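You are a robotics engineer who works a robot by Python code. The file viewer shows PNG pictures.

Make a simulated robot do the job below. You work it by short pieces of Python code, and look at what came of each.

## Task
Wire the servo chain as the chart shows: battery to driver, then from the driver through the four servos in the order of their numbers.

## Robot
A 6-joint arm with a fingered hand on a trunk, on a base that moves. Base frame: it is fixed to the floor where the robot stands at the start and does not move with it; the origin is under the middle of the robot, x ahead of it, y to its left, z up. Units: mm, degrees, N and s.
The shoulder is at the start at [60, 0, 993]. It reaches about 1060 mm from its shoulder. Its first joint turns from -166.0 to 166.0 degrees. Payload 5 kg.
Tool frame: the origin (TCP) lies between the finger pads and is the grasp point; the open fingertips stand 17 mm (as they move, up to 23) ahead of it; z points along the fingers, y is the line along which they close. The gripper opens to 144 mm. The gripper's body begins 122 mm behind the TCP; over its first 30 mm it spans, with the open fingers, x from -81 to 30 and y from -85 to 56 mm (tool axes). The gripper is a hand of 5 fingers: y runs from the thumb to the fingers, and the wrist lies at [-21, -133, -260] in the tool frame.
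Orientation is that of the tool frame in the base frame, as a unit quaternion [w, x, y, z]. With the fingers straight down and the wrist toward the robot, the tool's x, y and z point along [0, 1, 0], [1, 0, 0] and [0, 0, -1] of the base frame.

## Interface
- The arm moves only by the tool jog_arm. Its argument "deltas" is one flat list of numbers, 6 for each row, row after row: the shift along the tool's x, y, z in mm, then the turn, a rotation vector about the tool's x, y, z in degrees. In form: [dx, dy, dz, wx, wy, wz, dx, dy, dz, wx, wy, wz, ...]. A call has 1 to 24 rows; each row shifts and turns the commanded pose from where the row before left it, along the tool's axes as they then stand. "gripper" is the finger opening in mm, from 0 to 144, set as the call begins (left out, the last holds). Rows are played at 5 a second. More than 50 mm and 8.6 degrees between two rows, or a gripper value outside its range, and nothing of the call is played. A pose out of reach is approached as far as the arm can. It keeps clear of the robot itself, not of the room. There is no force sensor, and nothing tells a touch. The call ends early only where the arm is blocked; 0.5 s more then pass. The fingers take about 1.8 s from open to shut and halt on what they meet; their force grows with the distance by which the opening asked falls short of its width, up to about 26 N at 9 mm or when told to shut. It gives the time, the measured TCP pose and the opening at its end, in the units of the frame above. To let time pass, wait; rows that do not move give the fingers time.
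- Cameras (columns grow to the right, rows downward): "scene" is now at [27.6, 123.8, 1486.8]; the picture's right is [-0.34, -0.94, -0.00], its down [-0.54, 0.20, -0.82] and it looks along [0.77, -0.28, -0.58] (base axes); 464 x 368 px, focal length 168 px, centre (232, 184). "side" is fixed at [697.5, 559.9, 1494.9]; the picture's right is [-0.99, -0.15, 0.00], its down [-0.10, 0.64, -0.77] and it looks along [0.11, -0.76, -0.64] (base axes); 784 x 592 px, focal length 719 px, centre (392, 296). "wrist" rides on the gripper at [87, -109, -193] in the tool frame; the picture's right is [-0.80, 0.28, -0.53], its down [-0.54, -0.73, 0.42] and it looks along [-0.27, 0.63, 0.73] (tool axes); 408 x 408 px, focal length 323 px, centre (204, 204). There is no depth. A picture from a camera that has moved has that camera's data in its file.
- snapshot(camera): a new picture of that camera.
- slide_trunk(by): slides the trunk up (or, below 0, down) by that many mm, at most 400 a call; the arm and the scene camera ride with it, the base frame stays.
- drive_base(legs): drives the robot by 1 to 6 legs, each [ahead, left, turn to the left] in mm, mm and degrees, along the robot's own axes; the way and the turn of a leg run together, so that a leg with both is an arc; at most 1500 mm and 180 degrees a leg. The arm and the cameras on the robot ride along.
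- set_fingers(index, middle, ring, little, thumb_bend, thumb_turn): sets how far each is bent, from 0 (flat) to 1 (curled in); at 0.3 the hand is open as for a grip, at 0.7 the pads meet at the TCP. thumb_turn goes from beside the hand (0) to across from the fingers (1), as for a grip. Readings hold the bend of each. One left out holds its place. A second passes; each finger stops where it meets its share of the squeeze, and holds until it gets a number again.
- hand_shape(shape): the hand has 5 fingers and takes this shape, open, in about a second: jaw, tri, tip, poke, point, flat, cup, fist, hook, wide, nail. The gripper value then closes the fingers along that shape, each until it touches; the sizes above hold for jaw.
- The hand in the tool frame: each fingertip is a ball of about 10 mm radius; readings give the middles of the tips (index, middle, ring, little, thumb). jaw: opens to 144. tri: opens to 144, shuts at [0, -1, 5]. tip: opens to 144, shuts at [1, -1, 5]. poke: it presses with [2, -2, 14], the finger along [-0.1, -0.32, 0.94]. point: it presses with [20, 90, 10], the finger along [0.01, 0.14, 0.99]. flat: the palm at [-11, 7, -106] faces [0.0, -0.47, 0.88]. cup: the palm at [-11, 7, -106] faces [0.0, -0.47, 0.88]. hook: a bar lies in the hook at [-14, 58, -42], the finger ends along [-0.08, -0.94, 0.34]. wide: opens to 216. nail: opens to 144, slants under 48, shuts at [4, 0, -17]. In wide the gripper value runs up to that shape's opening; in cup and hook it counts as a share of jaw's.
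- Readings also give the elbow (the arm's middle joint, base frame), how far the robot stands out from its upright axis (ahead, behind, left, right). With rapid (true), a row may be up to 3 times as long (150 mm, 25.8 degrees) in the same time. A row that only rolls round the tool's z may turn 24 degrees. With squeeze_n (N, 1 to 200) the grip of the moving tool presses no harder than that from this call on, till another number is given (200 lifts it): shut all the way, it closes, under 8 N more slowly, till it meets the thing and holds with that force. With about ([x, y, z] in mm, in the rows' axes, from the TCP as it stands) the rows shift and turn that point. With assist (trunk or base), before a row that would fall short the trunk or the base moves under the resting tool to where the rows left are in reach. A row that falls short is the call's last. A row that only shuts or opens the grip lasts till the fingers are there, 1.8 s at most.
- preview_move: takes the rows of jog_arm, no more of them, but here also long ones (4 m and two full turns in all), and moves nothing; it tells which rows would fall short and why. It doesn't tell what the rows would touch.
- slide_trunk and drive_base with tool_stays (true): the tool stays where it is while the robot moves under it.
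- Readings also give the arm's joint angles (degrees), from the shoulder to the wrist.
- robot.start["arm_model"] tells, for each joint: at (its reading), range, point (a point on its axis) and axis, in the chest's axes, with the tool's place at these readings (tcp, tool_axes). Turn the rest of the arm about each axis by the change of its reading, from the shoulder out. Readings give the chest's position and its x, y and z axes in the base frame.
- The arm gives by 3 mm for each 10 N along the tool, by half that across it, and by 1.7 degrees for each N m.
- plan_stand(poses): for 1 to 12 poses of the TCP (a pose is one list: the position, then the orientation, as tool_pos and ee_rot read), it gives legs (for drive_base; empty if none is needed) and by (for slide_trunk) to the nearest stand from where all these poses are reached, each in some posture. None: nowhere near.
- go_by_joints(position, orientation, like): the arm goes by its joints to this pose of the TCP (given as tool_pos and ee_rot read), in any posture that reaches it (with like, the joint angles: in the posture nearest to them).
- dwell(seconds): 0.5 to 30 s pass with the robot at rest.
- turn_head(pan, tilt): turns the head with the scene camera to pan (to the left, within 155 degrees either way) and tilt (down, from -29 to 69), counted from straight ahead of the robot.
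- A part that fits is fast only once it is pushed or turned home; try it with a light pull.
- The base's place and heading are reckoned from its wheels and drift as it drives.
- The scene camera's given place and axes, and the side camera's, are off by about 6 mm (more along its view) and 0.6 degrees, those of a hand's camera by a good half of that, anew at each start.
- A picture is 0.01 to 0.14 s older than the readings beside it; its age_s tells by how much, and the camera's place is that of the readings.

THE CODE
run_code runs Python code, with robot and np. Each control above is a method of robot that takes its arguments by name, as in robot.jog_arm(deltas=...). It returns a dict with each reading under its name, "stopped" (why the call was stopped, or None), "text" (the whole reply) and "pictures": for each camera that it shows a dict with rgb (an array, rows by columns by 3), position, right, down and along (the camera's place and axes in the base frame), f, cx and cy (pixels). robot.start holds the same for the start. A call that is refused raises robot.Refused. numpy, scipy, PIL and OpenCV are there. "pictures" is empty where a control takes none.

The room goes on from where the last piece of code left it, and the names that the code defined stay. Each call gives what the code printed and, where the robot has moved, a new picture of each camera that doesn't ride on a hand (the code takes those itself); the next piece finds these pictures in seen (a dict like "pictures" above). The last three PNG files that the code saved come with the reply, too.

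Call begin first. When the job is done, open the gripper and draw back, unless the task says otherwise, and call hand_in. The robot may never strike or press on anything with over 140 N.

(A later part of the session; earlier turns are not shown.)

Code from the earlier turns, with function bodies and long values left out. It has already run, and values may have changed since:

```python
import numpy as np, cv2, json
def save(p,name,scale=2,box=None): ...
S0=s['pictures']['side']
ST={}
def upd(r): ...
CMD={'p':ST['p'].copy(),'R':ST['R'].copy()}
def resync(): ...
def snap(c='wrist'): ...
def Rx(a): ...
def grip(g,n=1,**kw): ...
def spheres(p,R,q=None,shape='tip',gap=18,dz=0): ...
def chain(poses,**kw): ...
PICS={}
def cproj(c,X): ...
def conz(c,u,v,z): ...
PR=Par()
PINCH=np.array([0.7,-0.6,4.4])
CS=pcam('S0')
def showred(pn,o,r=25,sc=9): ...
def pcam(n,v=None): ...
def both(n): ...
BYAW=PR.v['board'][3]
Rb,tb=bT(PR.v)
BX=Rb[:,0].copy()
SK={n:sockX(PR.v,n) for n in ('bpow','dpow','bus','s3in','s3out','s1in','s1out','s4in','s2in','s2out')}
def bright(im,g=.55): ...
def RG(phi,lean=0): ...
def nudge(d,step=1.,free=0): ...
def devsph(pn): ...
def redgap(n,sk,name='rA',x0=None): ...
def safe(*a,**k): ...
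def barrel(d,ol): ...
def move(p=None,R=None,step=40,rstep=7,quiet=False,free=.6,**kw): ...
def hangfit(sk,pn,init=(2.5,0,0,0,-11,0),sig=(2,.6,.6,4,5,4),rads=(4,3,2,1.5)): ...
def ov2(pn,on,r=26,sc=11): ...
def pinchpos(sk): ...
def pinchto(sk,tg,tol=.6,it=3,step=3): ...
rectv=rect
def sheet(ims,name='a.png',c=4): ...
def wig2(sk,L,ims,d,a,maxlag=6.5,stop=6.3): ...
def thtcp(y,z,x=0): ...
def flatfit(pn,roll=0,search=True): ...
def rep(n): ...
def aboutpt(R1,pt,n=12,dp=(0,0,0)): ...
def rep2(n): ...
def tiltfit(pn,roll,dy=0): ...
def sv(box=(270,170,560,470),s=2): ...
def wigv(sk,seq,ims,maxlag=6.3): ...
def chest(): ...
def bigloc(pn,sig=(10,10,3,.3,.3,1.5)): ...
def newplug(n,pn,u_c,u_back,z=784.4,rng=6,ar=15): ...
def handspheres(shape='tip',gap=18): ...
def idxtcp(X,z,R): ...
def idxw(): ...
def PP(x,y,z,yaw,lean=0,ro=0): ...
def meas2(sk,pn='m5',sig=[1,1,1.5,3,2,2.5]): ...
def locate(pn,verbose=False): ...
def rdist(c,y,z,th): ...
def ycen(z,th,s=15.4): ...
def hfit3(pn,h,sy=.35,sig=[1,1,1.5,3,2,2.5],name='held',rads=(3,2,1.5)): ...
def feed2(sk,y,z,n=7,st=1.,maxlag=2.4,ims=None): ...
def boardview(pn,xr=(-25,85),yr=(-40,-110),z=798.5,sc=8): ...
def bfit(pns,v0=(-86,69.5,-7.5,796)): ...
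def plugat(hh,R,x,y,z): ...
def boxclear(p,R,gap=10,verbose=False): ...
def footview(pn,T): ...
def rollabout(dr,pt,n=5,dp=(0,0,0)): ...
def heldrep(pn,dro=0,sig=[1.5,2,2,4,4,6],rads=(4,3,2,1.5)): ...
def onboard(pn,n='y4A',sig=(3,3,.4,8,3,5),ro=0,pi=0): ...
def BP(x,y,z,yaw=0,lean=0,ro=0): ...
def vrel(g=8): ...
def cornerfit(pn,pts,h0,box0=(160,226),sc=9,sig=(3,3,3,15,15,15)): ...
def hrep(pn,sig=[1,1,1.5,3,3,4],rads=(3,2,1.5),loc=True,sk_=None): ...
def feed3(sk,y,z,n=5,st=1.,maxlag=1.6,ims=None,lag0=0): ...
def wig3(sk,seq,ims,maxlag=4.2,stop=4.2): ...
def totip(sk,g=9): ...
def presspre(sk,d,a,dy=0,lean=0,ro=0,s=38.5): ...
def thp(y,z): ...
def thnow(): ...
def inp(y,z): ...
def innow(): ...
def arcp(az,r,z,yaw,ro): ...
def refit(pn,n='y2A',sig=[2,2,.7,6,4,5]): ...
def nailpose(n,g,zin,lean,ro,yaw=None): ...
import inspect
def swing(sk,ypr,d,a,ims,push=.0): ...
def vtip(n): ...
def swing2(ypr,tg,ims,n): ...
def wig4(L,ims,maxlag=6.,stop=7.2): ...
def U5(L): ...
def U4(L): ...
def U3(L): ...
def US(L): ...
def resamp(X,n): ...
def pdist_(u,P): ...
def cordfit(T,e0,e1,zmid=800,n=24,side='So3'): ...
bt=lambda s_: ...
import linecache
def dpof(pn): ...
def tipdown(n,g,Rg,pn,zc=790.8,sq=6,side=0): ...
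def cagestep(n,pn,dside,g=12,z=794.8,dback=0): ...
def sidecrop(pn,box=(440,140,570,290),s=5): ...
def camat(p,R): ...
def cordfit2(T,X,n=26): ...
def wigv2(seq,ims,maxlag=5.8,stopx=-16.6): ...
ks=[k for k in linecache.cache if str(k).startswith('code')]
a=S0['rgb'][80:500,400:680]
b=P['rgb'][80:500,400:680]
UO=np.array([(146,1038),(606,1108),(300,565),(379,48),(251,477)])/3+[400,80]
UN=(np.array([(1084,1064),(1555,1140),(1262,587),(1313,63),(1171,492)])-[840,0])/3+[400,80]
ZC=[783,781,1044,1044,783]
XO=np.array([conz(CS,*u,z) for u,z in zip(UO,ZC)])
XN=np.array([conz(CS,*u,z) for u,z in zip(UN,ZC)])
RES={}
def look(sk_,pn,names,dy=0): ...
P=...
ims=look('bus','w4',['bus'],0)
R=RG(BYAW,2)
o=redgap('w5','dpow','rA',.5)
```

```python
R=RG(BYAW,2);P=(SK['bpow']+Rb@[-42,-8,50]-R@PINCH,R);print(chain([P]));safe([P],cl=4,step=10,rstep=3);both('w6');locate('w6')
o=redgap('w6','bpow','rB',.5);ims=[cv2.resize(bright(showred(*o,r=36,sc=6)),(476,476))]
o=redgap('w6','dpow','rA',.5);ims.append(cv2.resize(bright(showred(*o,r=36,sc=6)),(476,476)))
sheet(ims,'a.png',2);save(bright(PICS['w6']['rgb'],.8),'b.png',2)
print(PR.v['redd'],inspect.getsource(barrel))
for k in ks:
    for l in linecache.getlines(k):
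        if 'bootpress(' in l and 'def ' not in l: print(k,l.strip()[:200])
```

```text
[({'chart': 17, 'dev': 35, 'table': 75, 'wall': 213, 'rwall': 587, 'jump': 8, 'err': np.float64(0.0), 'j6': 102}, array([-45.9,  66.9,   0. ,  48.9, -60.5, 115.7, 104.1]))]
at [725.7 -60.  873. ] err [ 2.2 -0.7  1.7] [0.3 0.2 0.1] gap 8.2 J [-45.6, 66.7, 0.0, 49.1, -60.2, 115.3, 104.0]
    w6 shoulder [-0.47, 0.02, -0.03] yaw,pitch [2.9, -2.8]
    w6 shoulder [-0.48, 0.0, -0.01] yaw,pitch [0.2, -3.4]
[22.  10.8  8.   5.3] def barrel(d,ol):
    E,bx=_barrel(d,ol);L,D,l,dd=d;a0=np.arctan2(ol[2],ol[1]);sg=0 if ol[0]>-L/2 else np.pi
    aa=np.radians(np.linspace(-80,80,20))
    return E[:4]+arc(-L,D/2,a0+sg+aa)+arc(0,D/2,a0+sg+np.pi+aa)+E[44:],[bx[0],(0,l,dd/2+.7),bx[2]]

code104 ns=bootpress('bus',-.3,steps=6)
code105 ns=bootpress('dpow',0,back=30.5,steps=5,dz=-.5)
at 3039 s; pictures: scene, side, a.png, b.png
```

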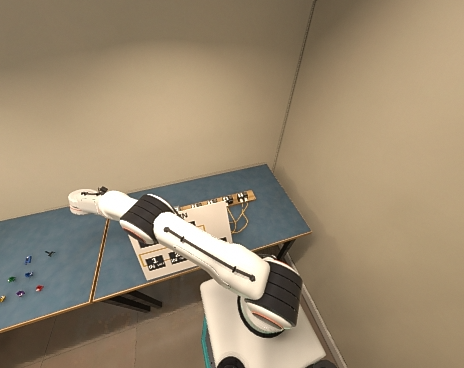

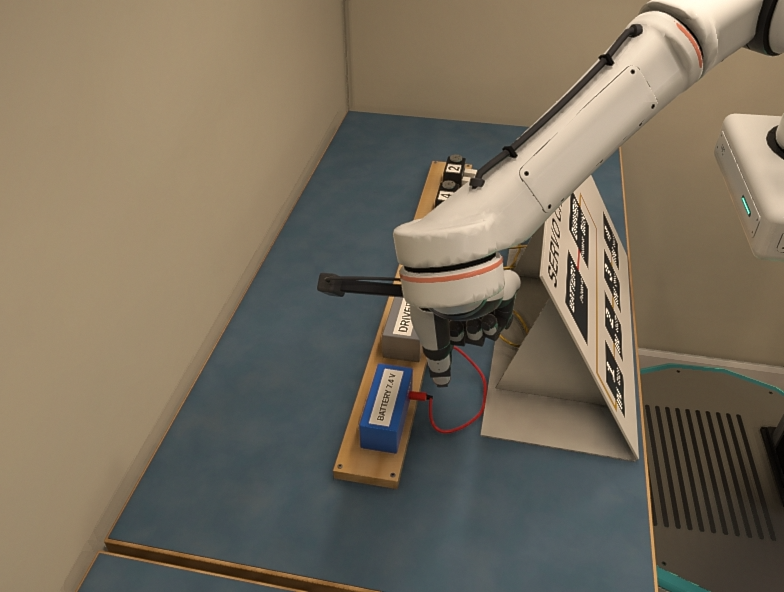

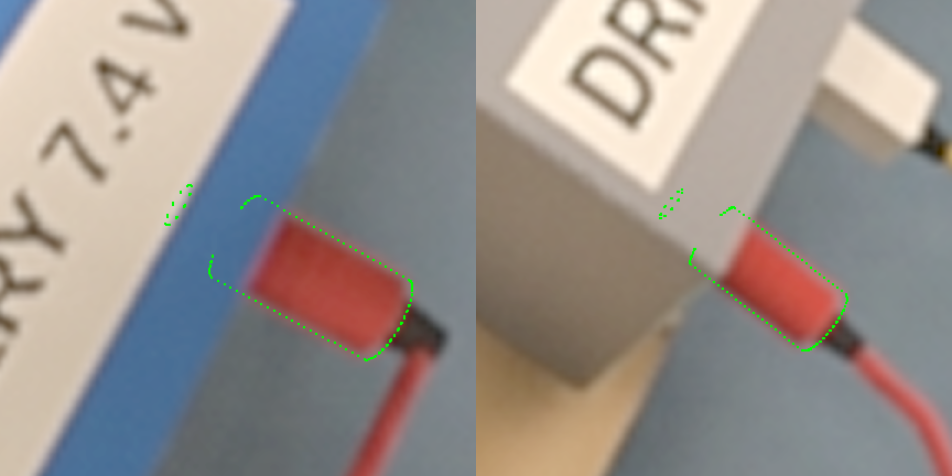

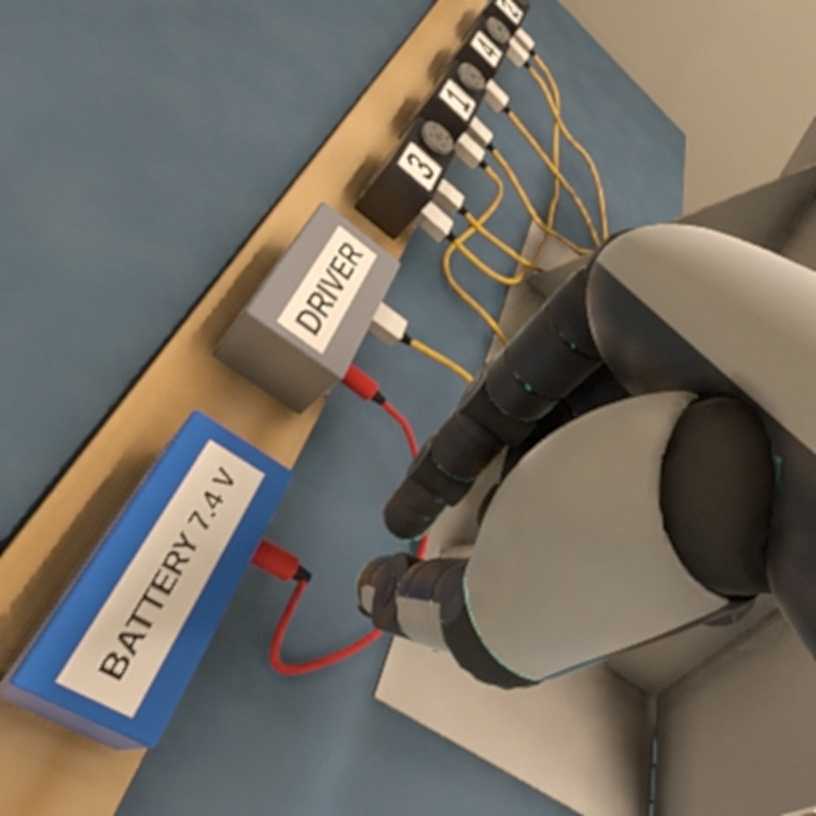

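```python
def redpress(sk_,nm,x=-17.5,steps=(1.2,1.2,1,1,.8),maxlag=4.6):
    R=RG(BYAW,1)@Rx(0);g=np.array([x,0,.3]);G=SK[sk_]+Rb@g;ims=[]
    grip(19,n=2,squeeze_n=8);A=[(G+[-4,0,45]-R@PINCH,R),(G+[-1,0,22]-R@PINCH,R)];print(chain(A+[(G-R@PINCH,R)])[-1])
    safe(A,cl=2,step=8,rstep=3);n,q=pinchto(sk_,g+[0,0,13]);redgap(n,sk_,nm,.5);n,q=pinchto(sk_,g,tol=.5)
    grip(0,n=4,squeeze_n=14);n,q=pinchpos(sk_);print('gap',ST['r']['finger_gap'],np.round(q,1),'lag',np.round(Rb.T@(ST['p']-CMD['p']),1));ims.append(rectv(n,sk_,z=0))
    for s_ in steps:
        nudge([s_,0,0],1);n,q=pinchpos(sk_);lag=Rb.T@(ST['p']-CMD['p']);print(' pinch',np.round(q,1),'lag',np.round(lag,1));ims.append(rectv(n,sk_,z=0))
        if -lag[0]>maxlag: break
    return ims
ims=redpress('bpow','rB');sheet(ims,'a.png',3)
```

```text
({'chart': 27, 'dev': 3, 'table': 27, 'wall': 192, 'rwall': 629, 'jump': 3, 'err': np.float64(0.0), 'j6': 117}, array([-45. ,  77.6,   0. ,  36.1, -62.6, 117.4, 102.1]))
at [748.5 -53.3 844.8] err [ 1.2 -0.5  1.3] [ 0.1 -0.1 -0.3] gap 16.2 J [-45.1, 74.7, 0.0, 38.1, -63.1, 118.6, 101.6]
 pinch [-17.8   0.1  12.8]
    k694 shoulder [-0.5, 0.07, -0.04] yaw,pitch [0.3, -1.2]
 pinch [-16.9  -0.5   0.7]
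gap 3.5 [-17.1  -0.1   0.2] lag [-0.9  1.2 -1.3]
 pinch [-17.    0.    0.3] lag [-0.8  0.9  1.3]
 pinch [-16.5   0.    0.3] lag [-1.9  0.7 -1.3]
 pinch [-16.3   0.1   0.2] lag [-2.9  0.6 -1.2]
 pinch [-16.2   0.1   0.3] lag [-3.5  0.7 -1.3]
 pinch [-15.3   0.2   0.1] lag [-3.6  0.5 -0.8]
at 3050 s; pictures: scene, side, a.png
```

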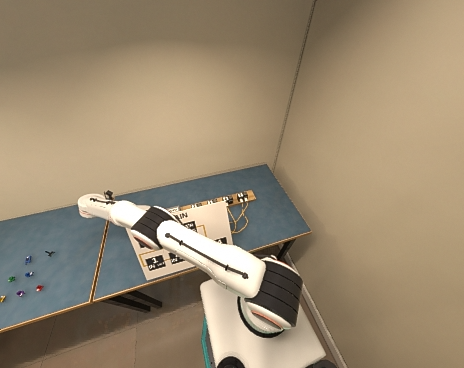

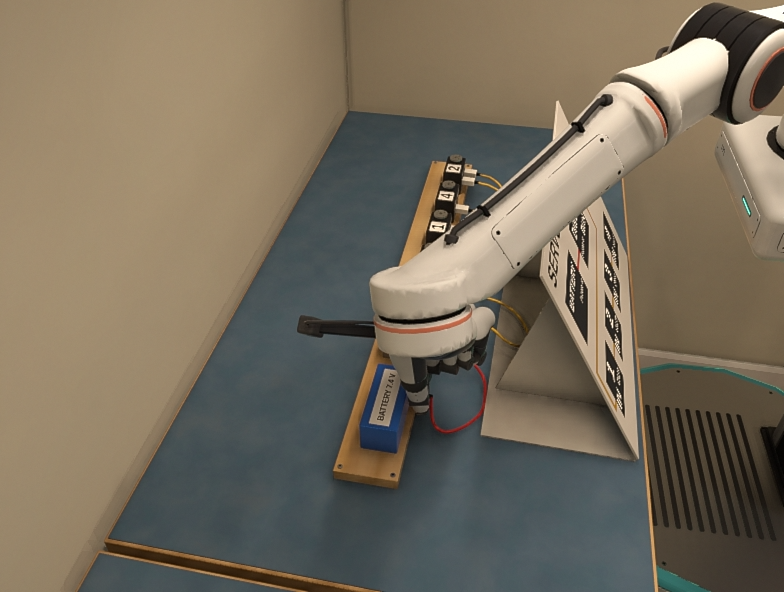

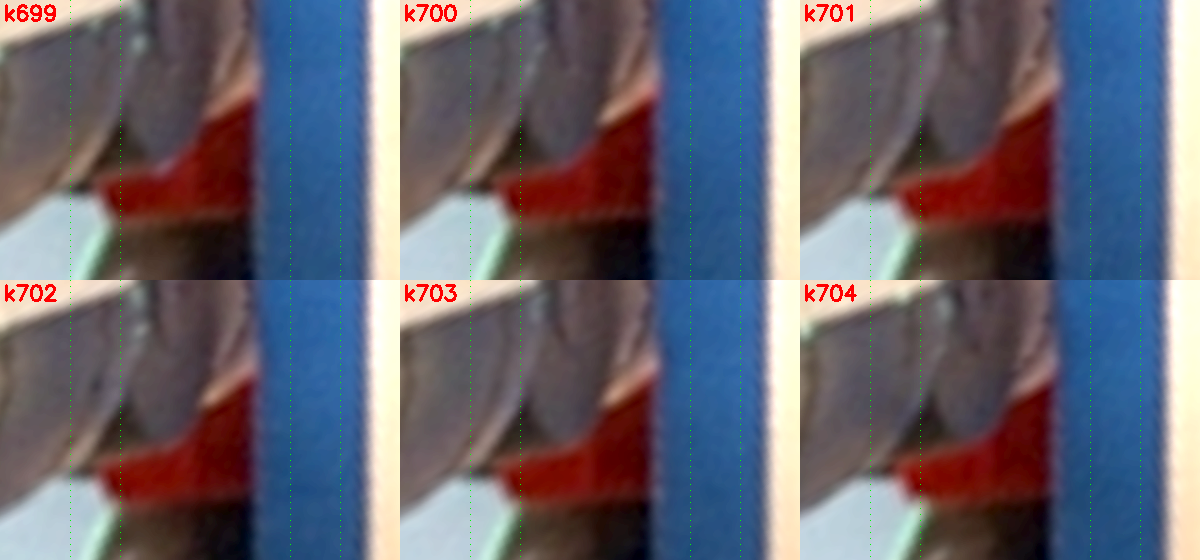

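```python
def redrel(sk_,nm,pn):
    lag=Rb.T@(ST['p']-CMD['p']);nudge([min(lag[0]+.8,0),0,0],1.5);grip(19,n=3,squeeze_n=8);nudge([-1.5,0,0],1)
    move(CMD['p']+[0,0,24]-BX*3,step=5,quiet=True,free=.5)
    R=RG(BYAW,2);safe([(SK[sk_]+Rb@[-42,-4,48]-R@PINCH,R)],cl=3,step=8,rstep=3);both(pn);locate(pn);o=redgap(pn,sk_,nm,.5);return cv2.resize(bright(showred(*o,r=36,sc=6)),(400,280))
im0=redrel('bpow','rB','w7')
ims=redpress('dpow','rA');sheet([im0]+ims,'a.png',4)
```

```text
at [723.3 -56.  869. ] err [-0.4 -0.7 -0.3] [-0.3 -0.2  0.1] gap 19.7 J [-46.2, 67.8, 0.0, 47.7, -61.0, 116.4, 103.8]
    w7 shoulder [0.17, -0.01, -0.01] yaw,pitch [4.5, -2.0]
({'chart': 38, 'dev': 3, 'table': 27, 'wall': 192, 'rwall': 586, 'jump': 2, 'err': np.float64(0.0), 'j6': 95}, array([-39.1,  61.2,   0. ,  67.8, -55. ,  95.1, 114.7]))
at [ 740.5 -153.8  844. ] err [-0.8  2.   0.3] [ 0.1  0.  -0. ] gap 19.7 J [-39.4, 58.9, 0.0, 68.8, -55.5, 96.9, 113.6]
 pinch [-18.    0.1  13.4]
    k706 shoulder [0.55, 0.11, -0.03] yaw,pitch [-1.9, -2.9]
 pinch [-17.4   0.3   0.5]
gap 5.2 [-17.7   0.6   0.5] lag [-0.7 -0.2  0.4]
 pinch [-17.4   0.7   0.5] lag [-1.4 -0.3  0.3]
 pinch [-17.    0.7   0.3] lag [-2.4 -0.1  0.2]
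 pinch [-16.8   0.8   0.3] lag [-2.7 -0.9 -1. ]
 pinch [-16.3   0.9   0.3] lag [-3.3 -0.9 -1. ]
 pinch [-16.1   0.9   0.3] lag [-4.  -0.7 -1. ]
at 3067 s; pictures: scene, side, a.png
```

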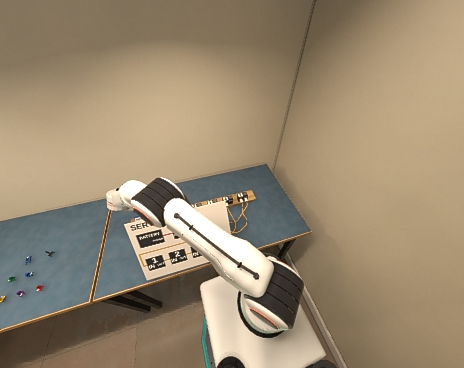

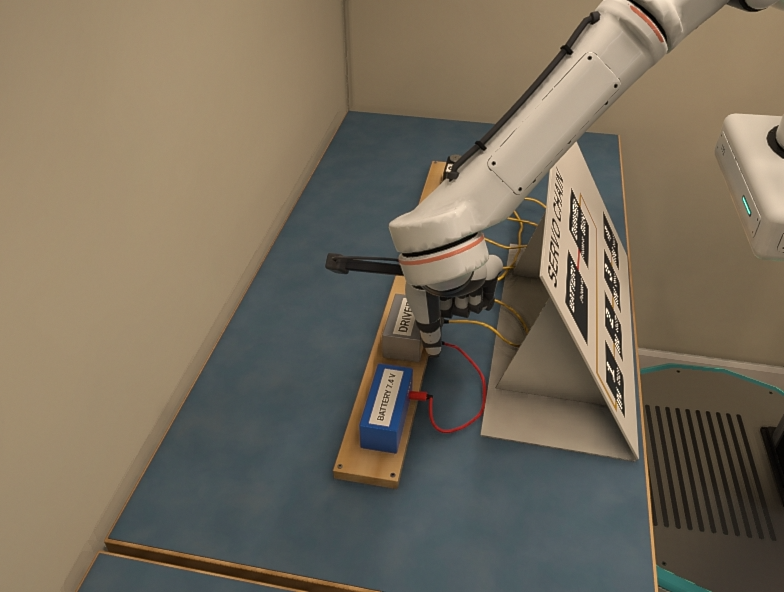

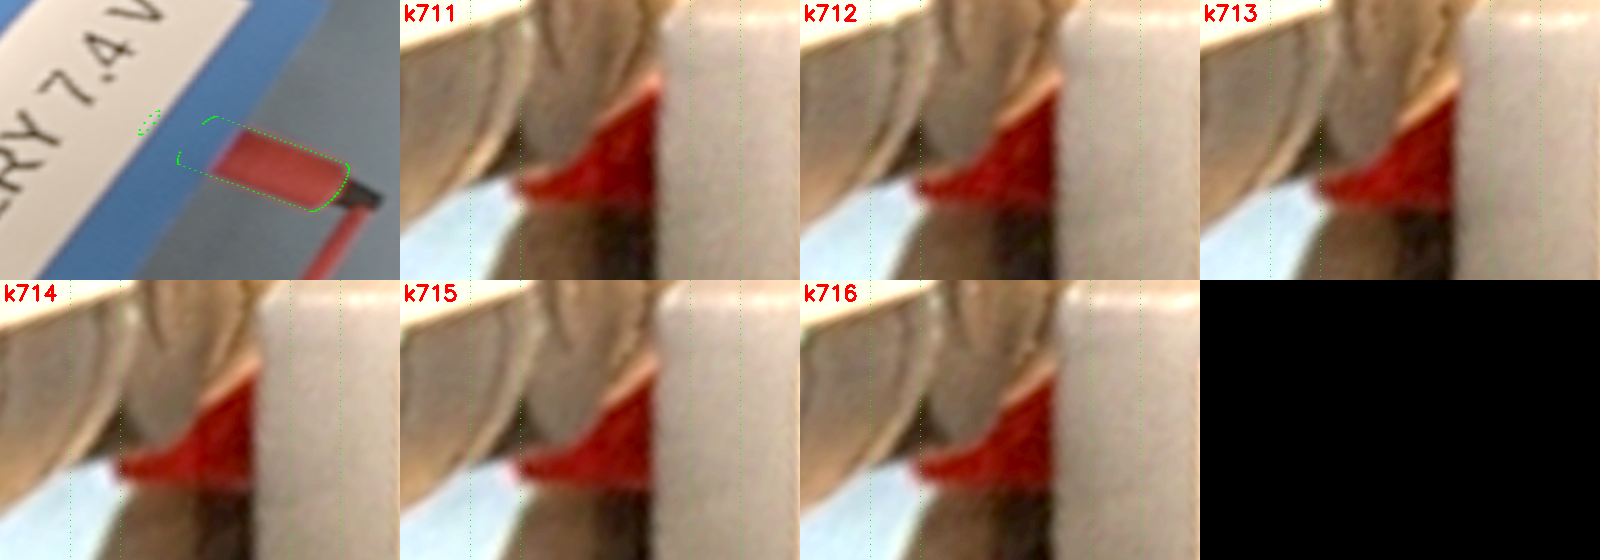

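```python
im0=redrel('dpow','rA','w8')
sheet([rectv('w5','dpow',z=0,xr=(-40,6)),rectv('w8','dpow',z=0,xr=(-40,6)),rectv('w6','bpow',z=0,xr=(-40,6)),rectv('w7','bpow',z=0,xr=(-40,6))],'a.png',4)
for pn,s_ in (('w5','dpow'),('w8','dpow'),('w6','bpow'),('w7','bpow')): print(pn,np.round(Rb.T@(pcam(pn)[0]-SK[s_])),np.round(PR.v['dp_'+pn],2))
save(PICS['Sw8']['rgb'],'b.png',12,(385,305,465,415))
```

```text
at [ 717.4 -157.8  870.5] err [-0.4  0.5  1.1] [-0.1 -0.   0.1] gap 17.4 J [-40.2, 53.6, 0.0, 74.5, -54.9, 97.4, 113.4]
    w8 shoulder [-0.79, -0.04, -0.01] yaw,pitch [1.6, -1.4]
w5 [ 53. 110. 239.] [ 0.1  0.3 -0.9  0.   0.1 -0. ]
w8 [ 53. 108. 239.] [-1.3  1.4 -0.8  0.   0.1 -0.1]
w6 [ 56. 102. 244.] [ 0.2  2.6  0.1  0.1  0.  -0.1]
w7 [ 53. 108. 239.] [ 0.5  2.5 -0.3  0.1  0.  -0. ]
at 3073 s; pictures: scene, side, a.png, b.png
```

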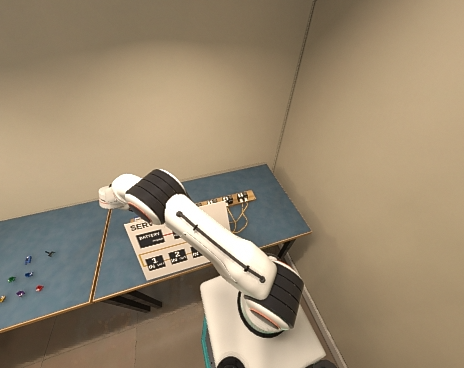

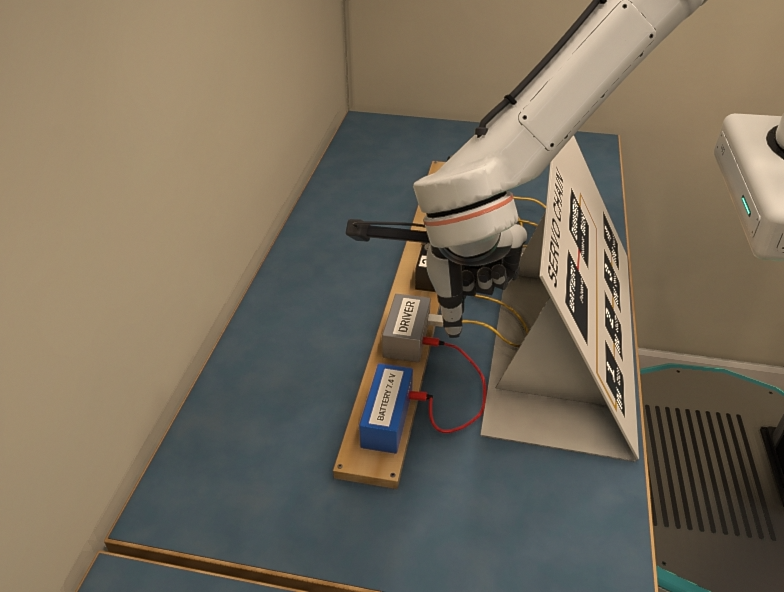

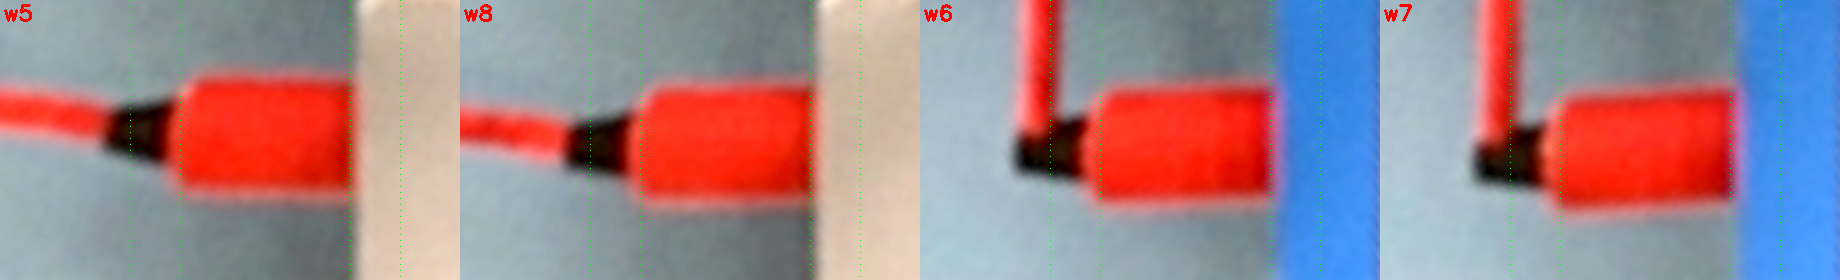

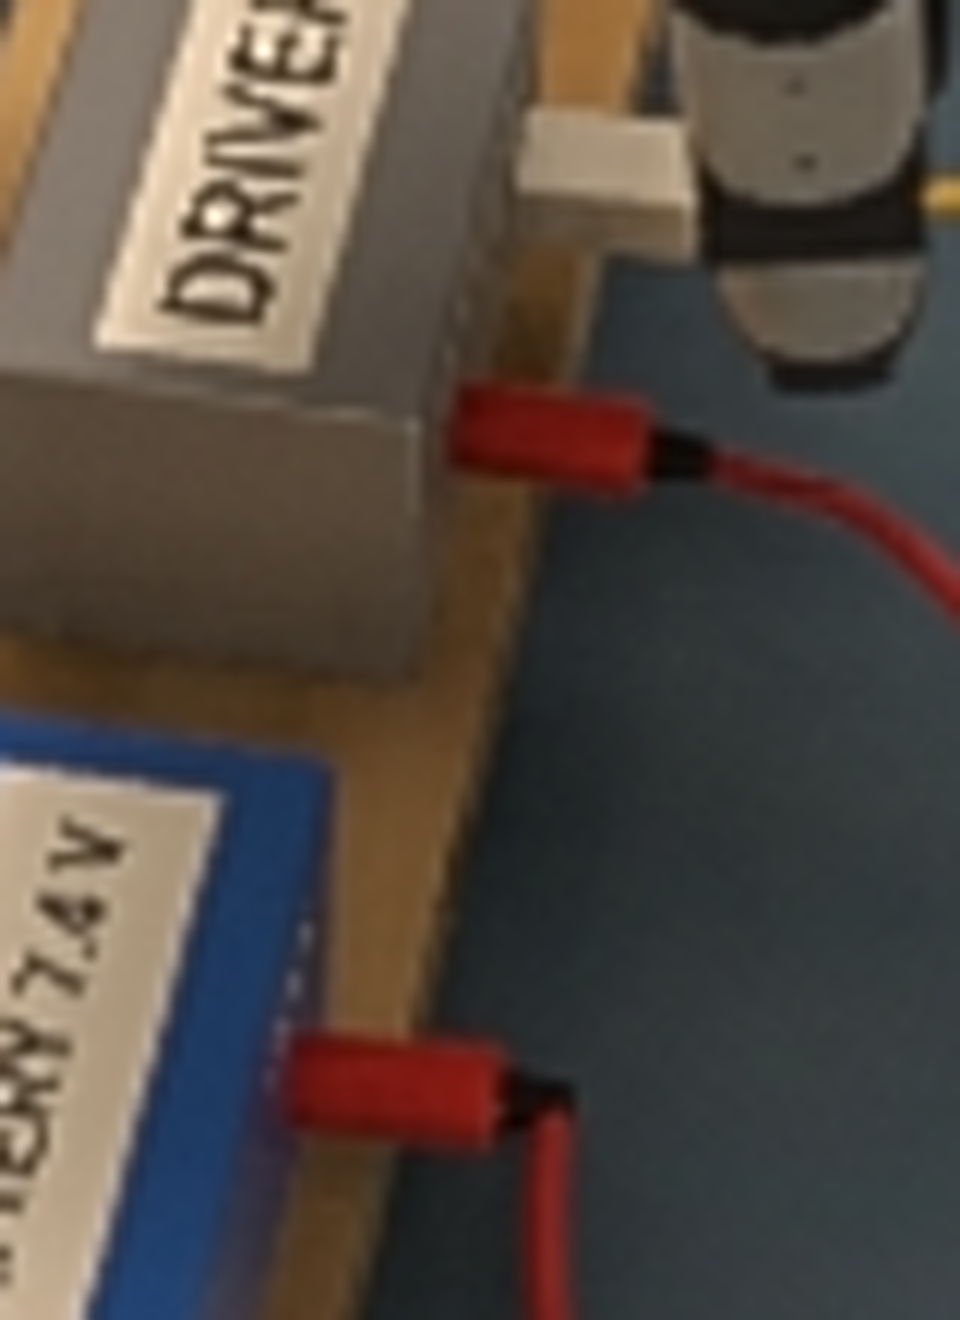

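```python
sk='s1out';grip(9,n=3,squeeze_n=8)
R=RG(BYAW,2);safe([(SK['s3in']+Rb@[-40,0,55]-R@PINCH,R),(SK[sk]+Rb@[-40,0,50]-R@PINCH,R)],cl=4,step=12,rstep=3)
d,a=np.array([6.8,0,.2]),np.array([-3,-3,0.])
n,q,d,a=presspre(sk,d,a,ro=2,s=39)
grip(0,n=4,squeeze_n=14);ims=[]
n,q,d,a=wig2(sk,[[1,-.6,.5],[1,-.6,.5],[1,-.3,.3],[1,0,0],[.7,0,0]],ims,d,a,maxlag=5.,stop=9);sheet(ims,'a.png',3)
```

```text
at [ 705.1 -427.2  871.3] err [ 0.7 -1.2 -0.5] [-0.2 -0.  -0. ] gap 10.6 J [-17.6, 35.7, 0.0, 107.9, -59.3, 70.4, 118.3]
at [ 710.2 -423.7  837.9] err [-1.9  0.9 -0.3] [ 0.3 -0.1 -0. ] gap 10.6 J [-16.9, 38.6, 0.0, 108.5, -58.6, 63.4, 124.0]
 pinch [-31.9   2.    5.1]
 pinch [-32.1   1.6  -1.3]
  s1out k721 tip [6.8, 0.1, 0.2] ang [-2.6, -2.6, -1.7] +- [0.4, 0.3, 0.5, 1.5, 3.1, 1.7]
[1, -0.6, 0.5] pinch [-32.5   1.3  -1.7] lag [-1.6 -2.  -2.6]  s1out k722 tip [7.1, 0.4, 0.2] ang [0.5, -1.8, -0.6] +- [0.5, 0.5, 0.8, 1.6, 3.1, 1.9]
[1, -0.6, 0.5] pinch [-32.    0.8  -0.6] lag [-2.5 -0.  -0.8]  s1out k723 tip [7.0, 0.5, 0.3] ang [2.0, -1.3, 0.1] +- [0.5, 0.5, 0.8, 1.5, 3.1, 1.7]
[1, -0.3, 0.3] pinch [-31.9   0.5  -0.5] lag [-3.2 -0.1 -0.8]  s1out k724 tip [7.1, 0.2, 0.2] ang [1.6, -0.2, 5.5] +- [0.5, 0.5, 0.8, 1.5, 3.0, 1.7]
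[1, 0, 0] pinch [-31.3  -0.2   0.1] lag [-4.4 -1.1  0.2]  s1out k725 tip [7.1, 0.2, 0.0] ang [2.8, 0.4, 6.2] +- [0.5, 0.5, 0.8, 1.5, 3.0, 1.6]
[0, 0, 0] pinch [-31.2  -0.3   0.1] lag [-4.4 -1.1  0.2]  s1out k726 tip [7.1, 0.2, -0.2] ang [3.1, 0.8, 6.2] +- [0.5, 0.5, 0.8, 1.5, 3.0, 1.7]
at 3090 s; pictures: scene, side, a.png
```

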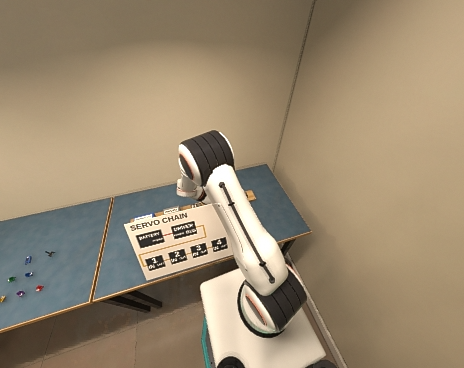

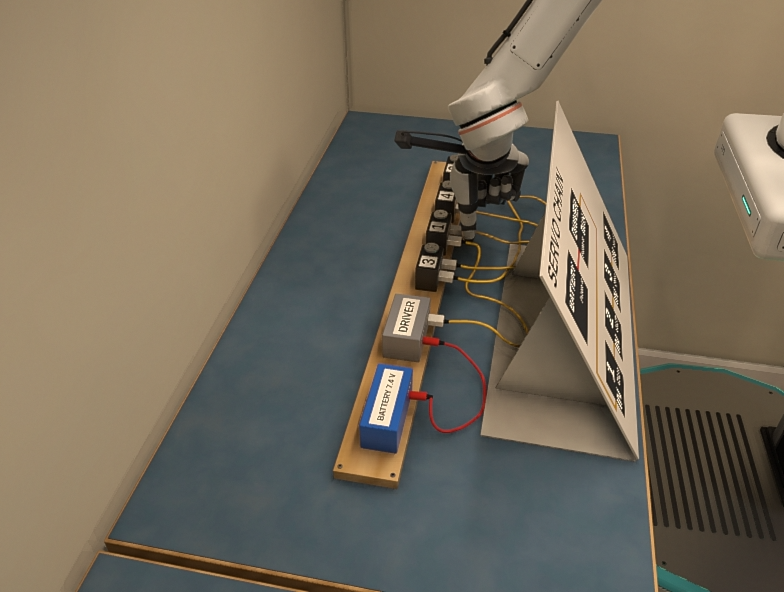

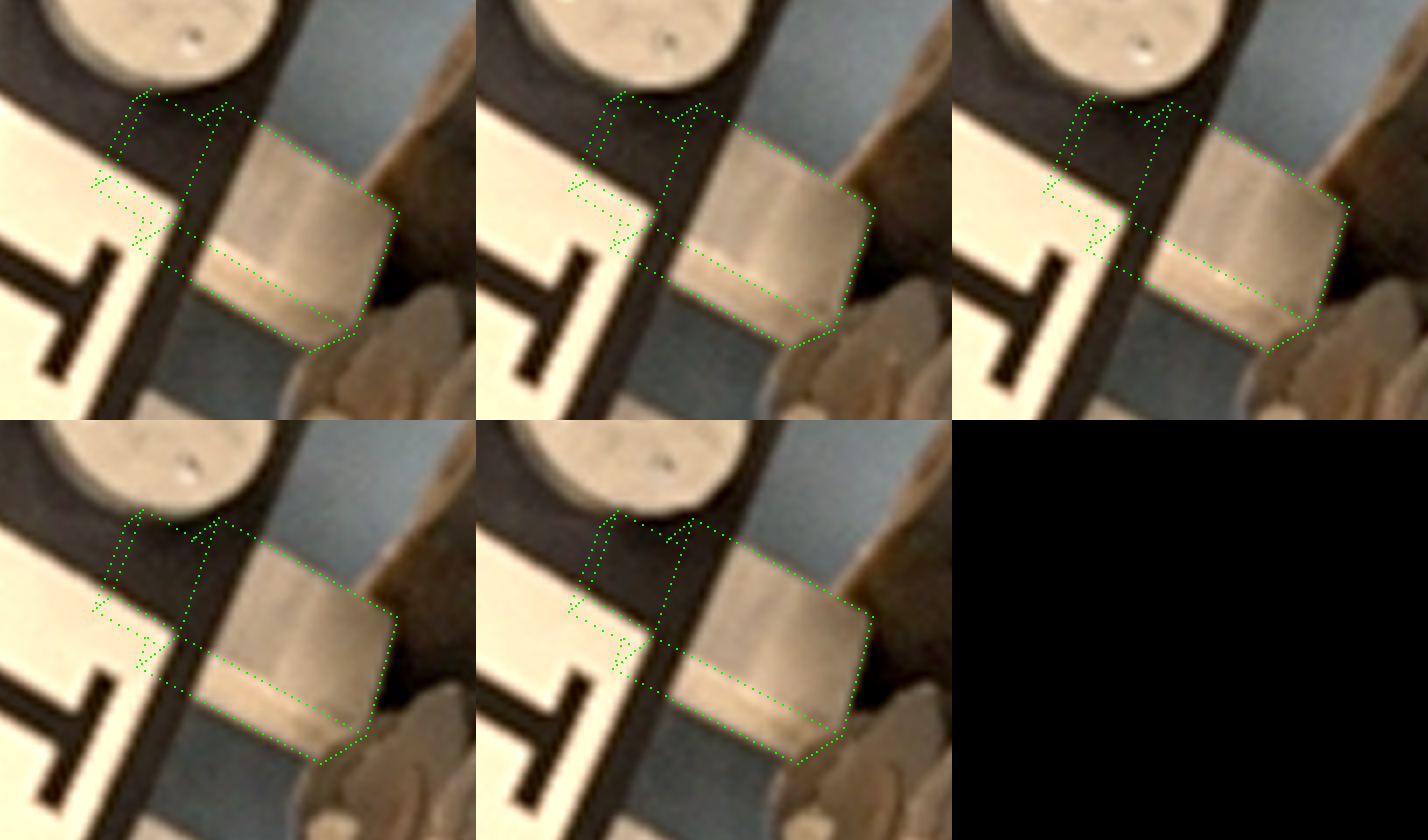

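```python
nudge([0,1.2,0],1);vrel(8)
ims=look('s1out','x1',['s1out','s1in','s4in'],5);sheet(ims,'a.png',3)
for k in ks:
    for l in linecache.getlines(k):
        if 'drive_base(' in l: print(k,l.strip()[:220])
print({k:v for k,v in ST['r'].items() if k not in ('pictures','text')})
```

```text
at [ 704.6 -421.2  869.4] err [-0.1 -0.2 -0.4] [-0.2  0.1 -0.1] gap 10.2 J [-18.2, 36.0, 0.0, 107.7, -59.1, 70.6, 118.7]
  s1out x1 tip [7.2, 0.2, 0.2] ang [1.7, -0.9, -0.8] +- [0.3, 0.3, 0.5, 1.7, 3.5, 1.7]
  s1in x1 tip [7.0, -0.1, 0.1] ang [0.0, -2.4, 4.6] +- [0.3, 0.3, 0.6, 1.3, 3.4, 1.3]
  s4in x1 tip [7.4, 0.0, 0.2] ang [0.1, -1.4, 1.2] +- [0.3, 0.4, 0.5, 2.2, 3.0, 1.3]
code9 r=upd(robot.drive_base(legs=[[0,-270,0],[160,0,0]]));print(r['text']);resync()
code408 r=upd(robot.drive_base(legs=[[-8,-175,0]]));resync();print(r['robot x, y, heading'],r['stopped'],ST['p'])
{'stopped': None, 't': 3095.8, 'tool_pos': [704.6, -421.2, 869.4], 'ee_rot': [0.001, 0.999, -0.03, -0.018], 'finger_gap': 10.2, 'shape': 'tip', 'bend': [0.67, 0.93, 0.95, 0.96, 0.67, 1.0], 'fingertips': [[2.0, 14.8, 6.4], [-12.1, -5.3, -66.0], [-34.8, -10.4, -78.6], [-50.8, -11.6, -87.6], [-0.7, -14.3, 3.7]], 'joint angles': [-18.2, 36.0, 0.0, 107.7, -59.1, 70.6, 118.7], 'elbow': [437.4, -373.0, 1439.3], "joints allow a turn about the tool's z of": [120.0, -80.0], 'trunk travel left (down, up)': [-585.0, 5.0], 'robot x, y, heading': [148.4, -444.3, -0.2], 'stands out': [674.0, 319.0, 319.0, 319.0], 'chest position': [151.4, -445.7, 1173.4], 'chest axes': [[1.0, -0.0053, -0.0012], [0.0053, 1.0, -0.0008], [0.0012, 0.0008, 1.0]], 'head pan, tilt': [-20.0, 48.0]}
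at 3096 s; pictures: scene, side, a.png
```

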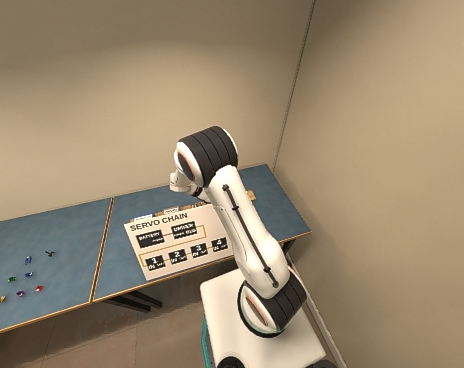

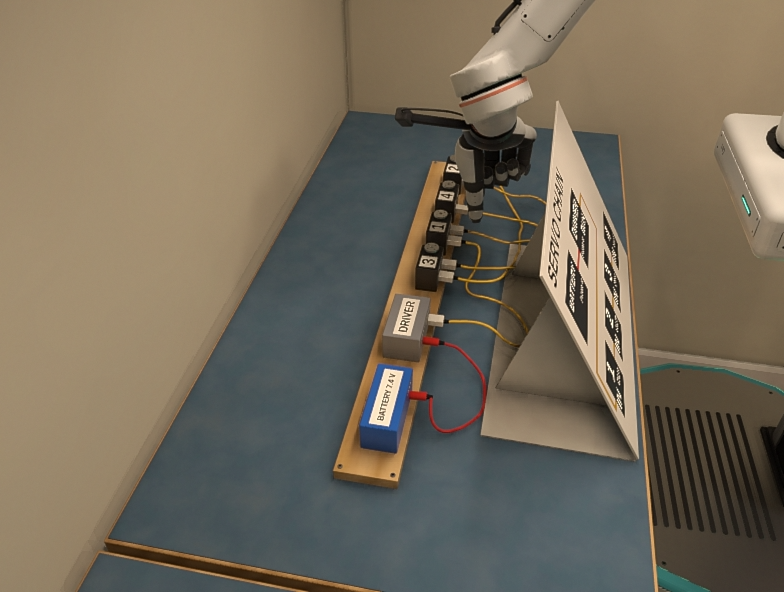

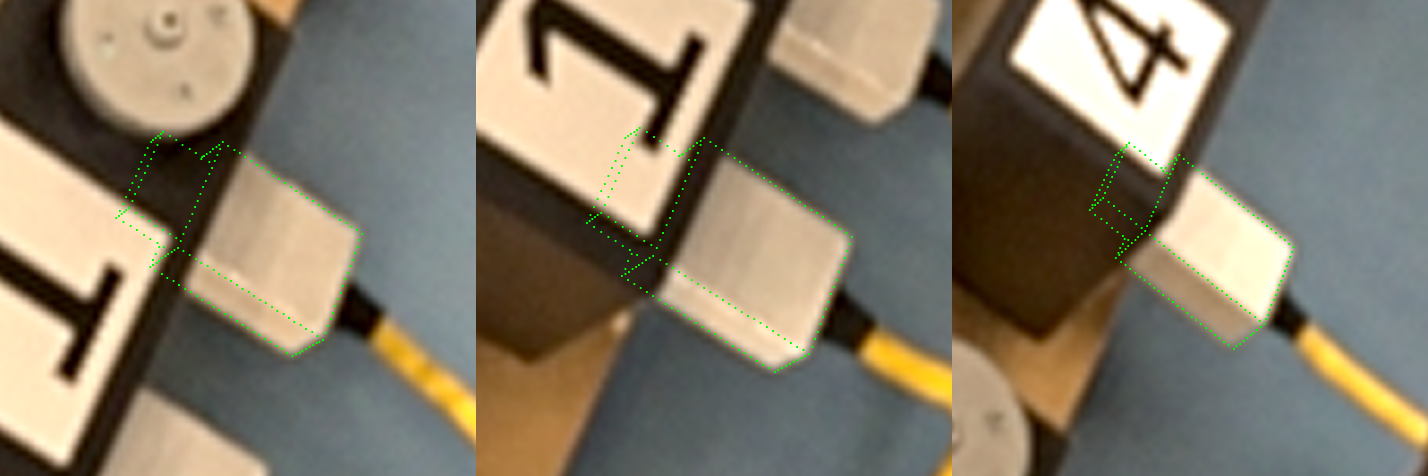

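```python
A=[PP(720,-425,960,BYAW,3),PP(720,-425,1105,BYAW,0),PP(600,-400,1110,BYAW,-5)]
for m,q in chain(A): print(m,q)
safe(A,cl=10,step=20,rstep=4);both('y0')
r=upd(robot.drive_base(legs=[[-165,0,0],[0,170,0]]));resync();print(r['robot x, y, heading'],r['stopped'],ST['p'])
both('y1');save(PICS['Sy0']['rgb'],'a.png',4,(350,130,650,470))
```

```text
{'chart': 19, 'dev': 47, 'table': 98, 'wall': 192, 'rwall': 396, 'jump': 4, 'err': np.float64(0.0), 'j6': 74} [-17.1  27.5   0.  104.1 -59.6  82.6 104.6]
{'chart': 32, 'dev': 131, 'table': 194, 'wall': 194, 'rwall': 396, 'jump': 3, 'err': np.float64(0.0), 'j6': 85} [-17.6  14.8   0.   99.7 -64.7  98.4  90.7]
{'chart': 55, 'dev': 255, 'table': 315, 'wall': 231, 'rwall': 370, 'jump': 5, 'err': np.float64(0.0), 'j6': 96} [-27.5  -4.1   0.  121.9 -63.7  97.2 103.8]
at [ 597.6 -399.5 1113.9] err [-1.3  1.  -0.4] [0.1 0.1 0.2] gap 10.2 J [-27.5, -4.0, 0.0, 122.1, -63.5, 96.9, 103.8]
[-12.5, -276.2, -0.6] None [ 434.7 -234.3 1113.9]
at 3104 s; pictures: scene, side, a.png
```

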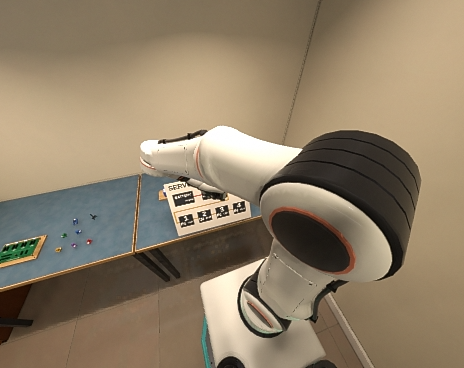

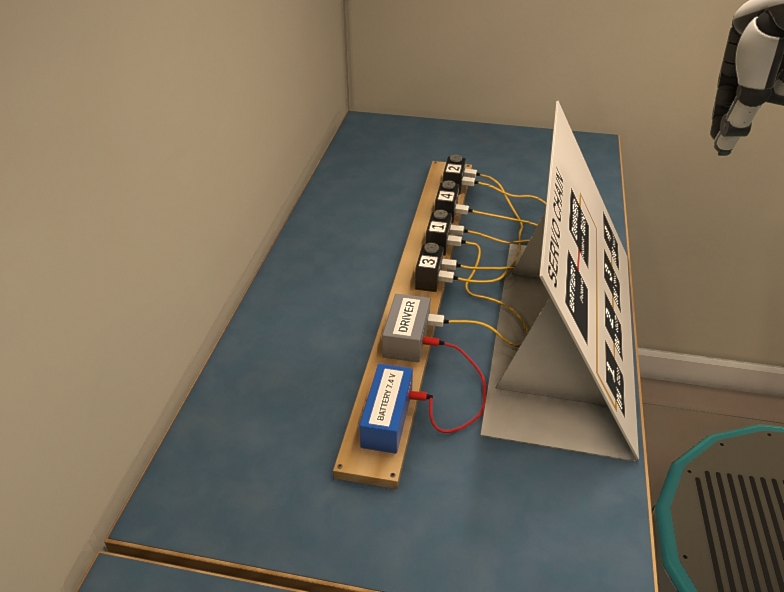

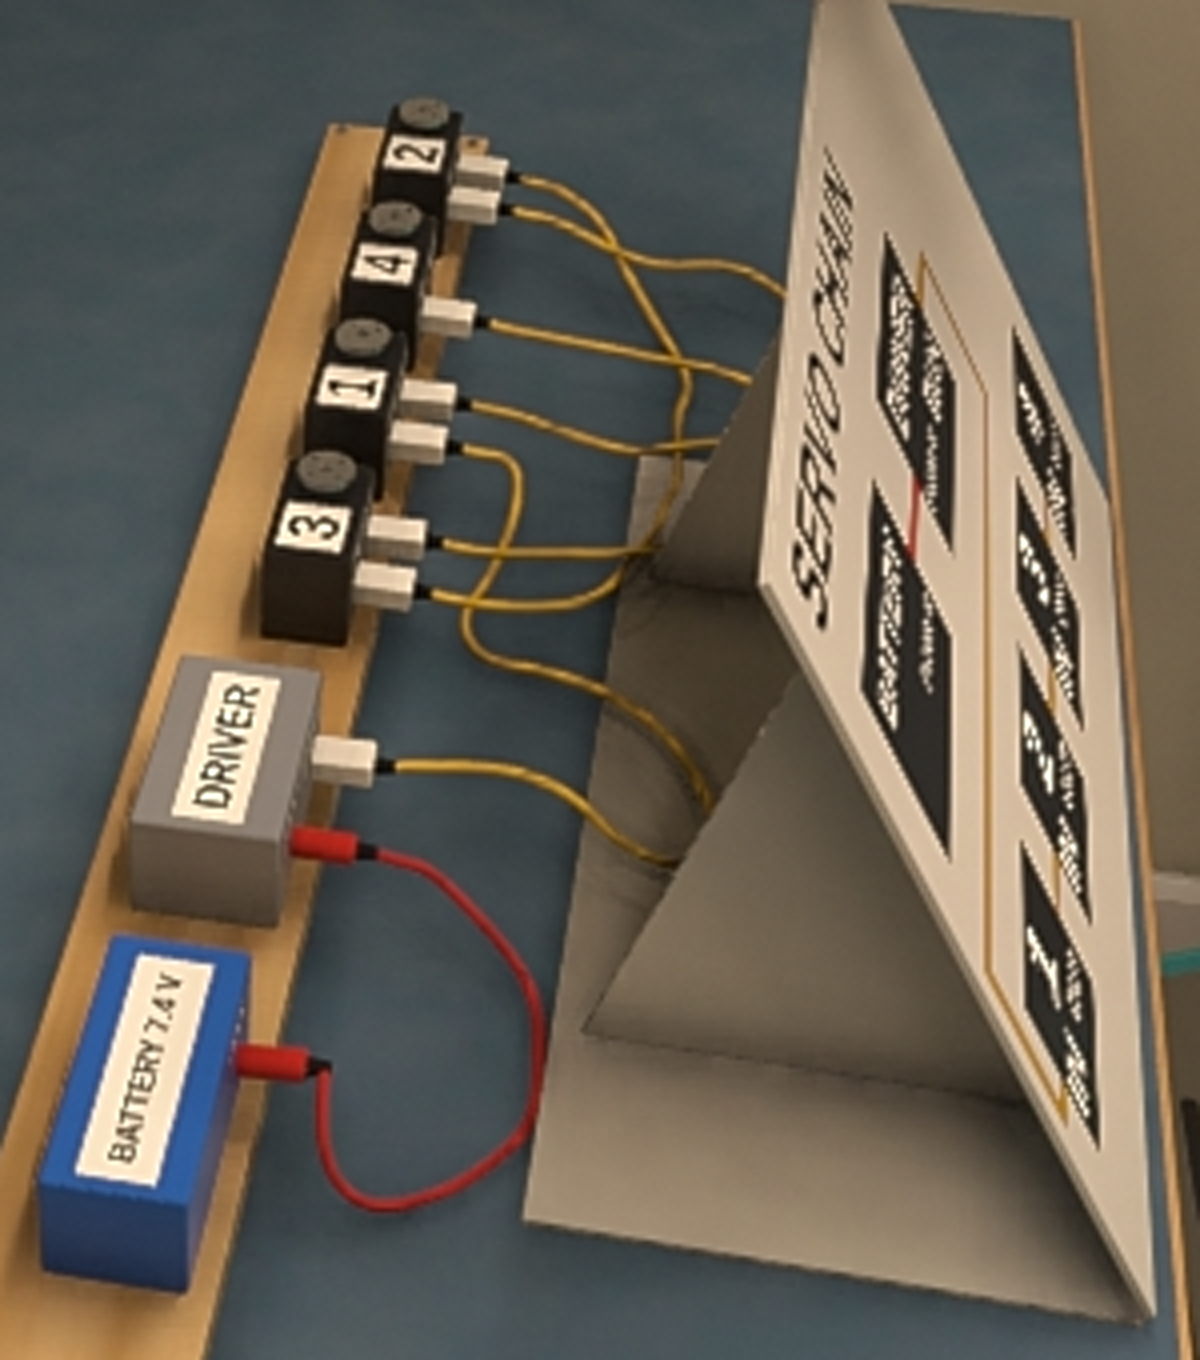

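```python
nF=np.cross(XN[2]-XN[1],XN[3]-XN[2]);nF/=np.linalg.norm(nF);nF*=np.sign(nF[2]);print(nF)
def onface(y,z): return np.array([XN[1][0]-(nF[1]*(y-XN[1][1])+nF[2]*(z-XN[1][2]))/nF[0],y,z])
Bc=onface(-222,825)+nF*10.5;print(Bc);UP=np.array([43.5,-9.5,0]);UP/=np.linalg.norm(UP)
grip(45,n=5,squeeze_n=8);Rc=RG(-4,-4)
S0_=Bc-UP*22
A=[(np.array([415,-225,1000.])-Rc@PINCH,Rc),(S0_+[-15,0,50]-Rc@PINCH,Rc),(S0_-Rc@PINCH,Rc)]
for m,q in chain(A+[(Bc+UP*45-Rc@PINCH,Rc)],gap=45): print(m,q)
def facedist(p,R,sh=np.zeros(3)):
    S=spheres(p,R,None,'tip',45);d=(S[:,:3]-sh-XN[1])@nF-S[:,3];i=np.argsort(d)[:4];return np.round(d[i],1),np.round(S[i,2])
print(facedist(Bc-Rc@PINCH,Rc))
safe(A,cl=5,step=15,rstep=3);both('y2')
T=np.array(ST['r']['fingertips'])[[0,4]]@ST['R'].T+ST['p'];u=cproj(CS,T);im=PICS['Sy2']['rgb'].copy();im=cv2.resize(im[230:400,570:720],None,fx=6,fy=6,interpolation=cv2.INTER_CUBIC)
for x,y in u: cv2.circle(im,(int((x-570)*6),int((y-230)*6)),42,(0,255,0),1)
save(im,'a.png',1);save(PICS['y2']['rgb'],'b.png',2)
```

```text
[-0.9  0.1  0.5]
[ 482.5 -221.3  830.1]
{'chart': 147, 'dev': 364, 'table': 209, 'wall': 519, 'rwall': 534, 'jump': 3, 'err': np.float64(0.0), 'j6': 81} [-29.4   4.7   0.  130.3 -58.2  81.1 121.1]
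{'chart': 61, 'dev': 302, 'table': 90, 'wall': 502, 'rwall': 570, 'jump': 4, 'err': np.float64(0.0), 'j6': 65} [-28.4  24.4   0.  126.2 -58.6  65.3 136.9]
{'chart': 23, 'dev': 266, 'table': 40, 'wall': 487, 'rwall': 589, 'jump': 3, 'err': np.float64(0.0), 'j6': 61} [-27.5  33.1   0.  122.6 -60.1  60.5 142.2]
{'chart': -12, 'dev': 217, 'table': 40, 'wall': 421, 'rwall': 579, 'jump': 3, 'err': np.float64(0.0), 'j6': 61} [-22.4  37.9   0.  112.6 -61.4  63.1 134.8]
(array([-0.1,  1.4,  8.8, 10.5]), array([830., 830., 850., 852.]))
at [ 460.2 -217.   834.9] err [0.3 0.2 0.4] [ 0.3 -0.  -0. ] gap 45.4 J [-27.5, 32.8, 0.0, 122.7, -59.9, 60.4, 142.1]
at 3111 s; pictures: scene, side, a.png, b.png
```

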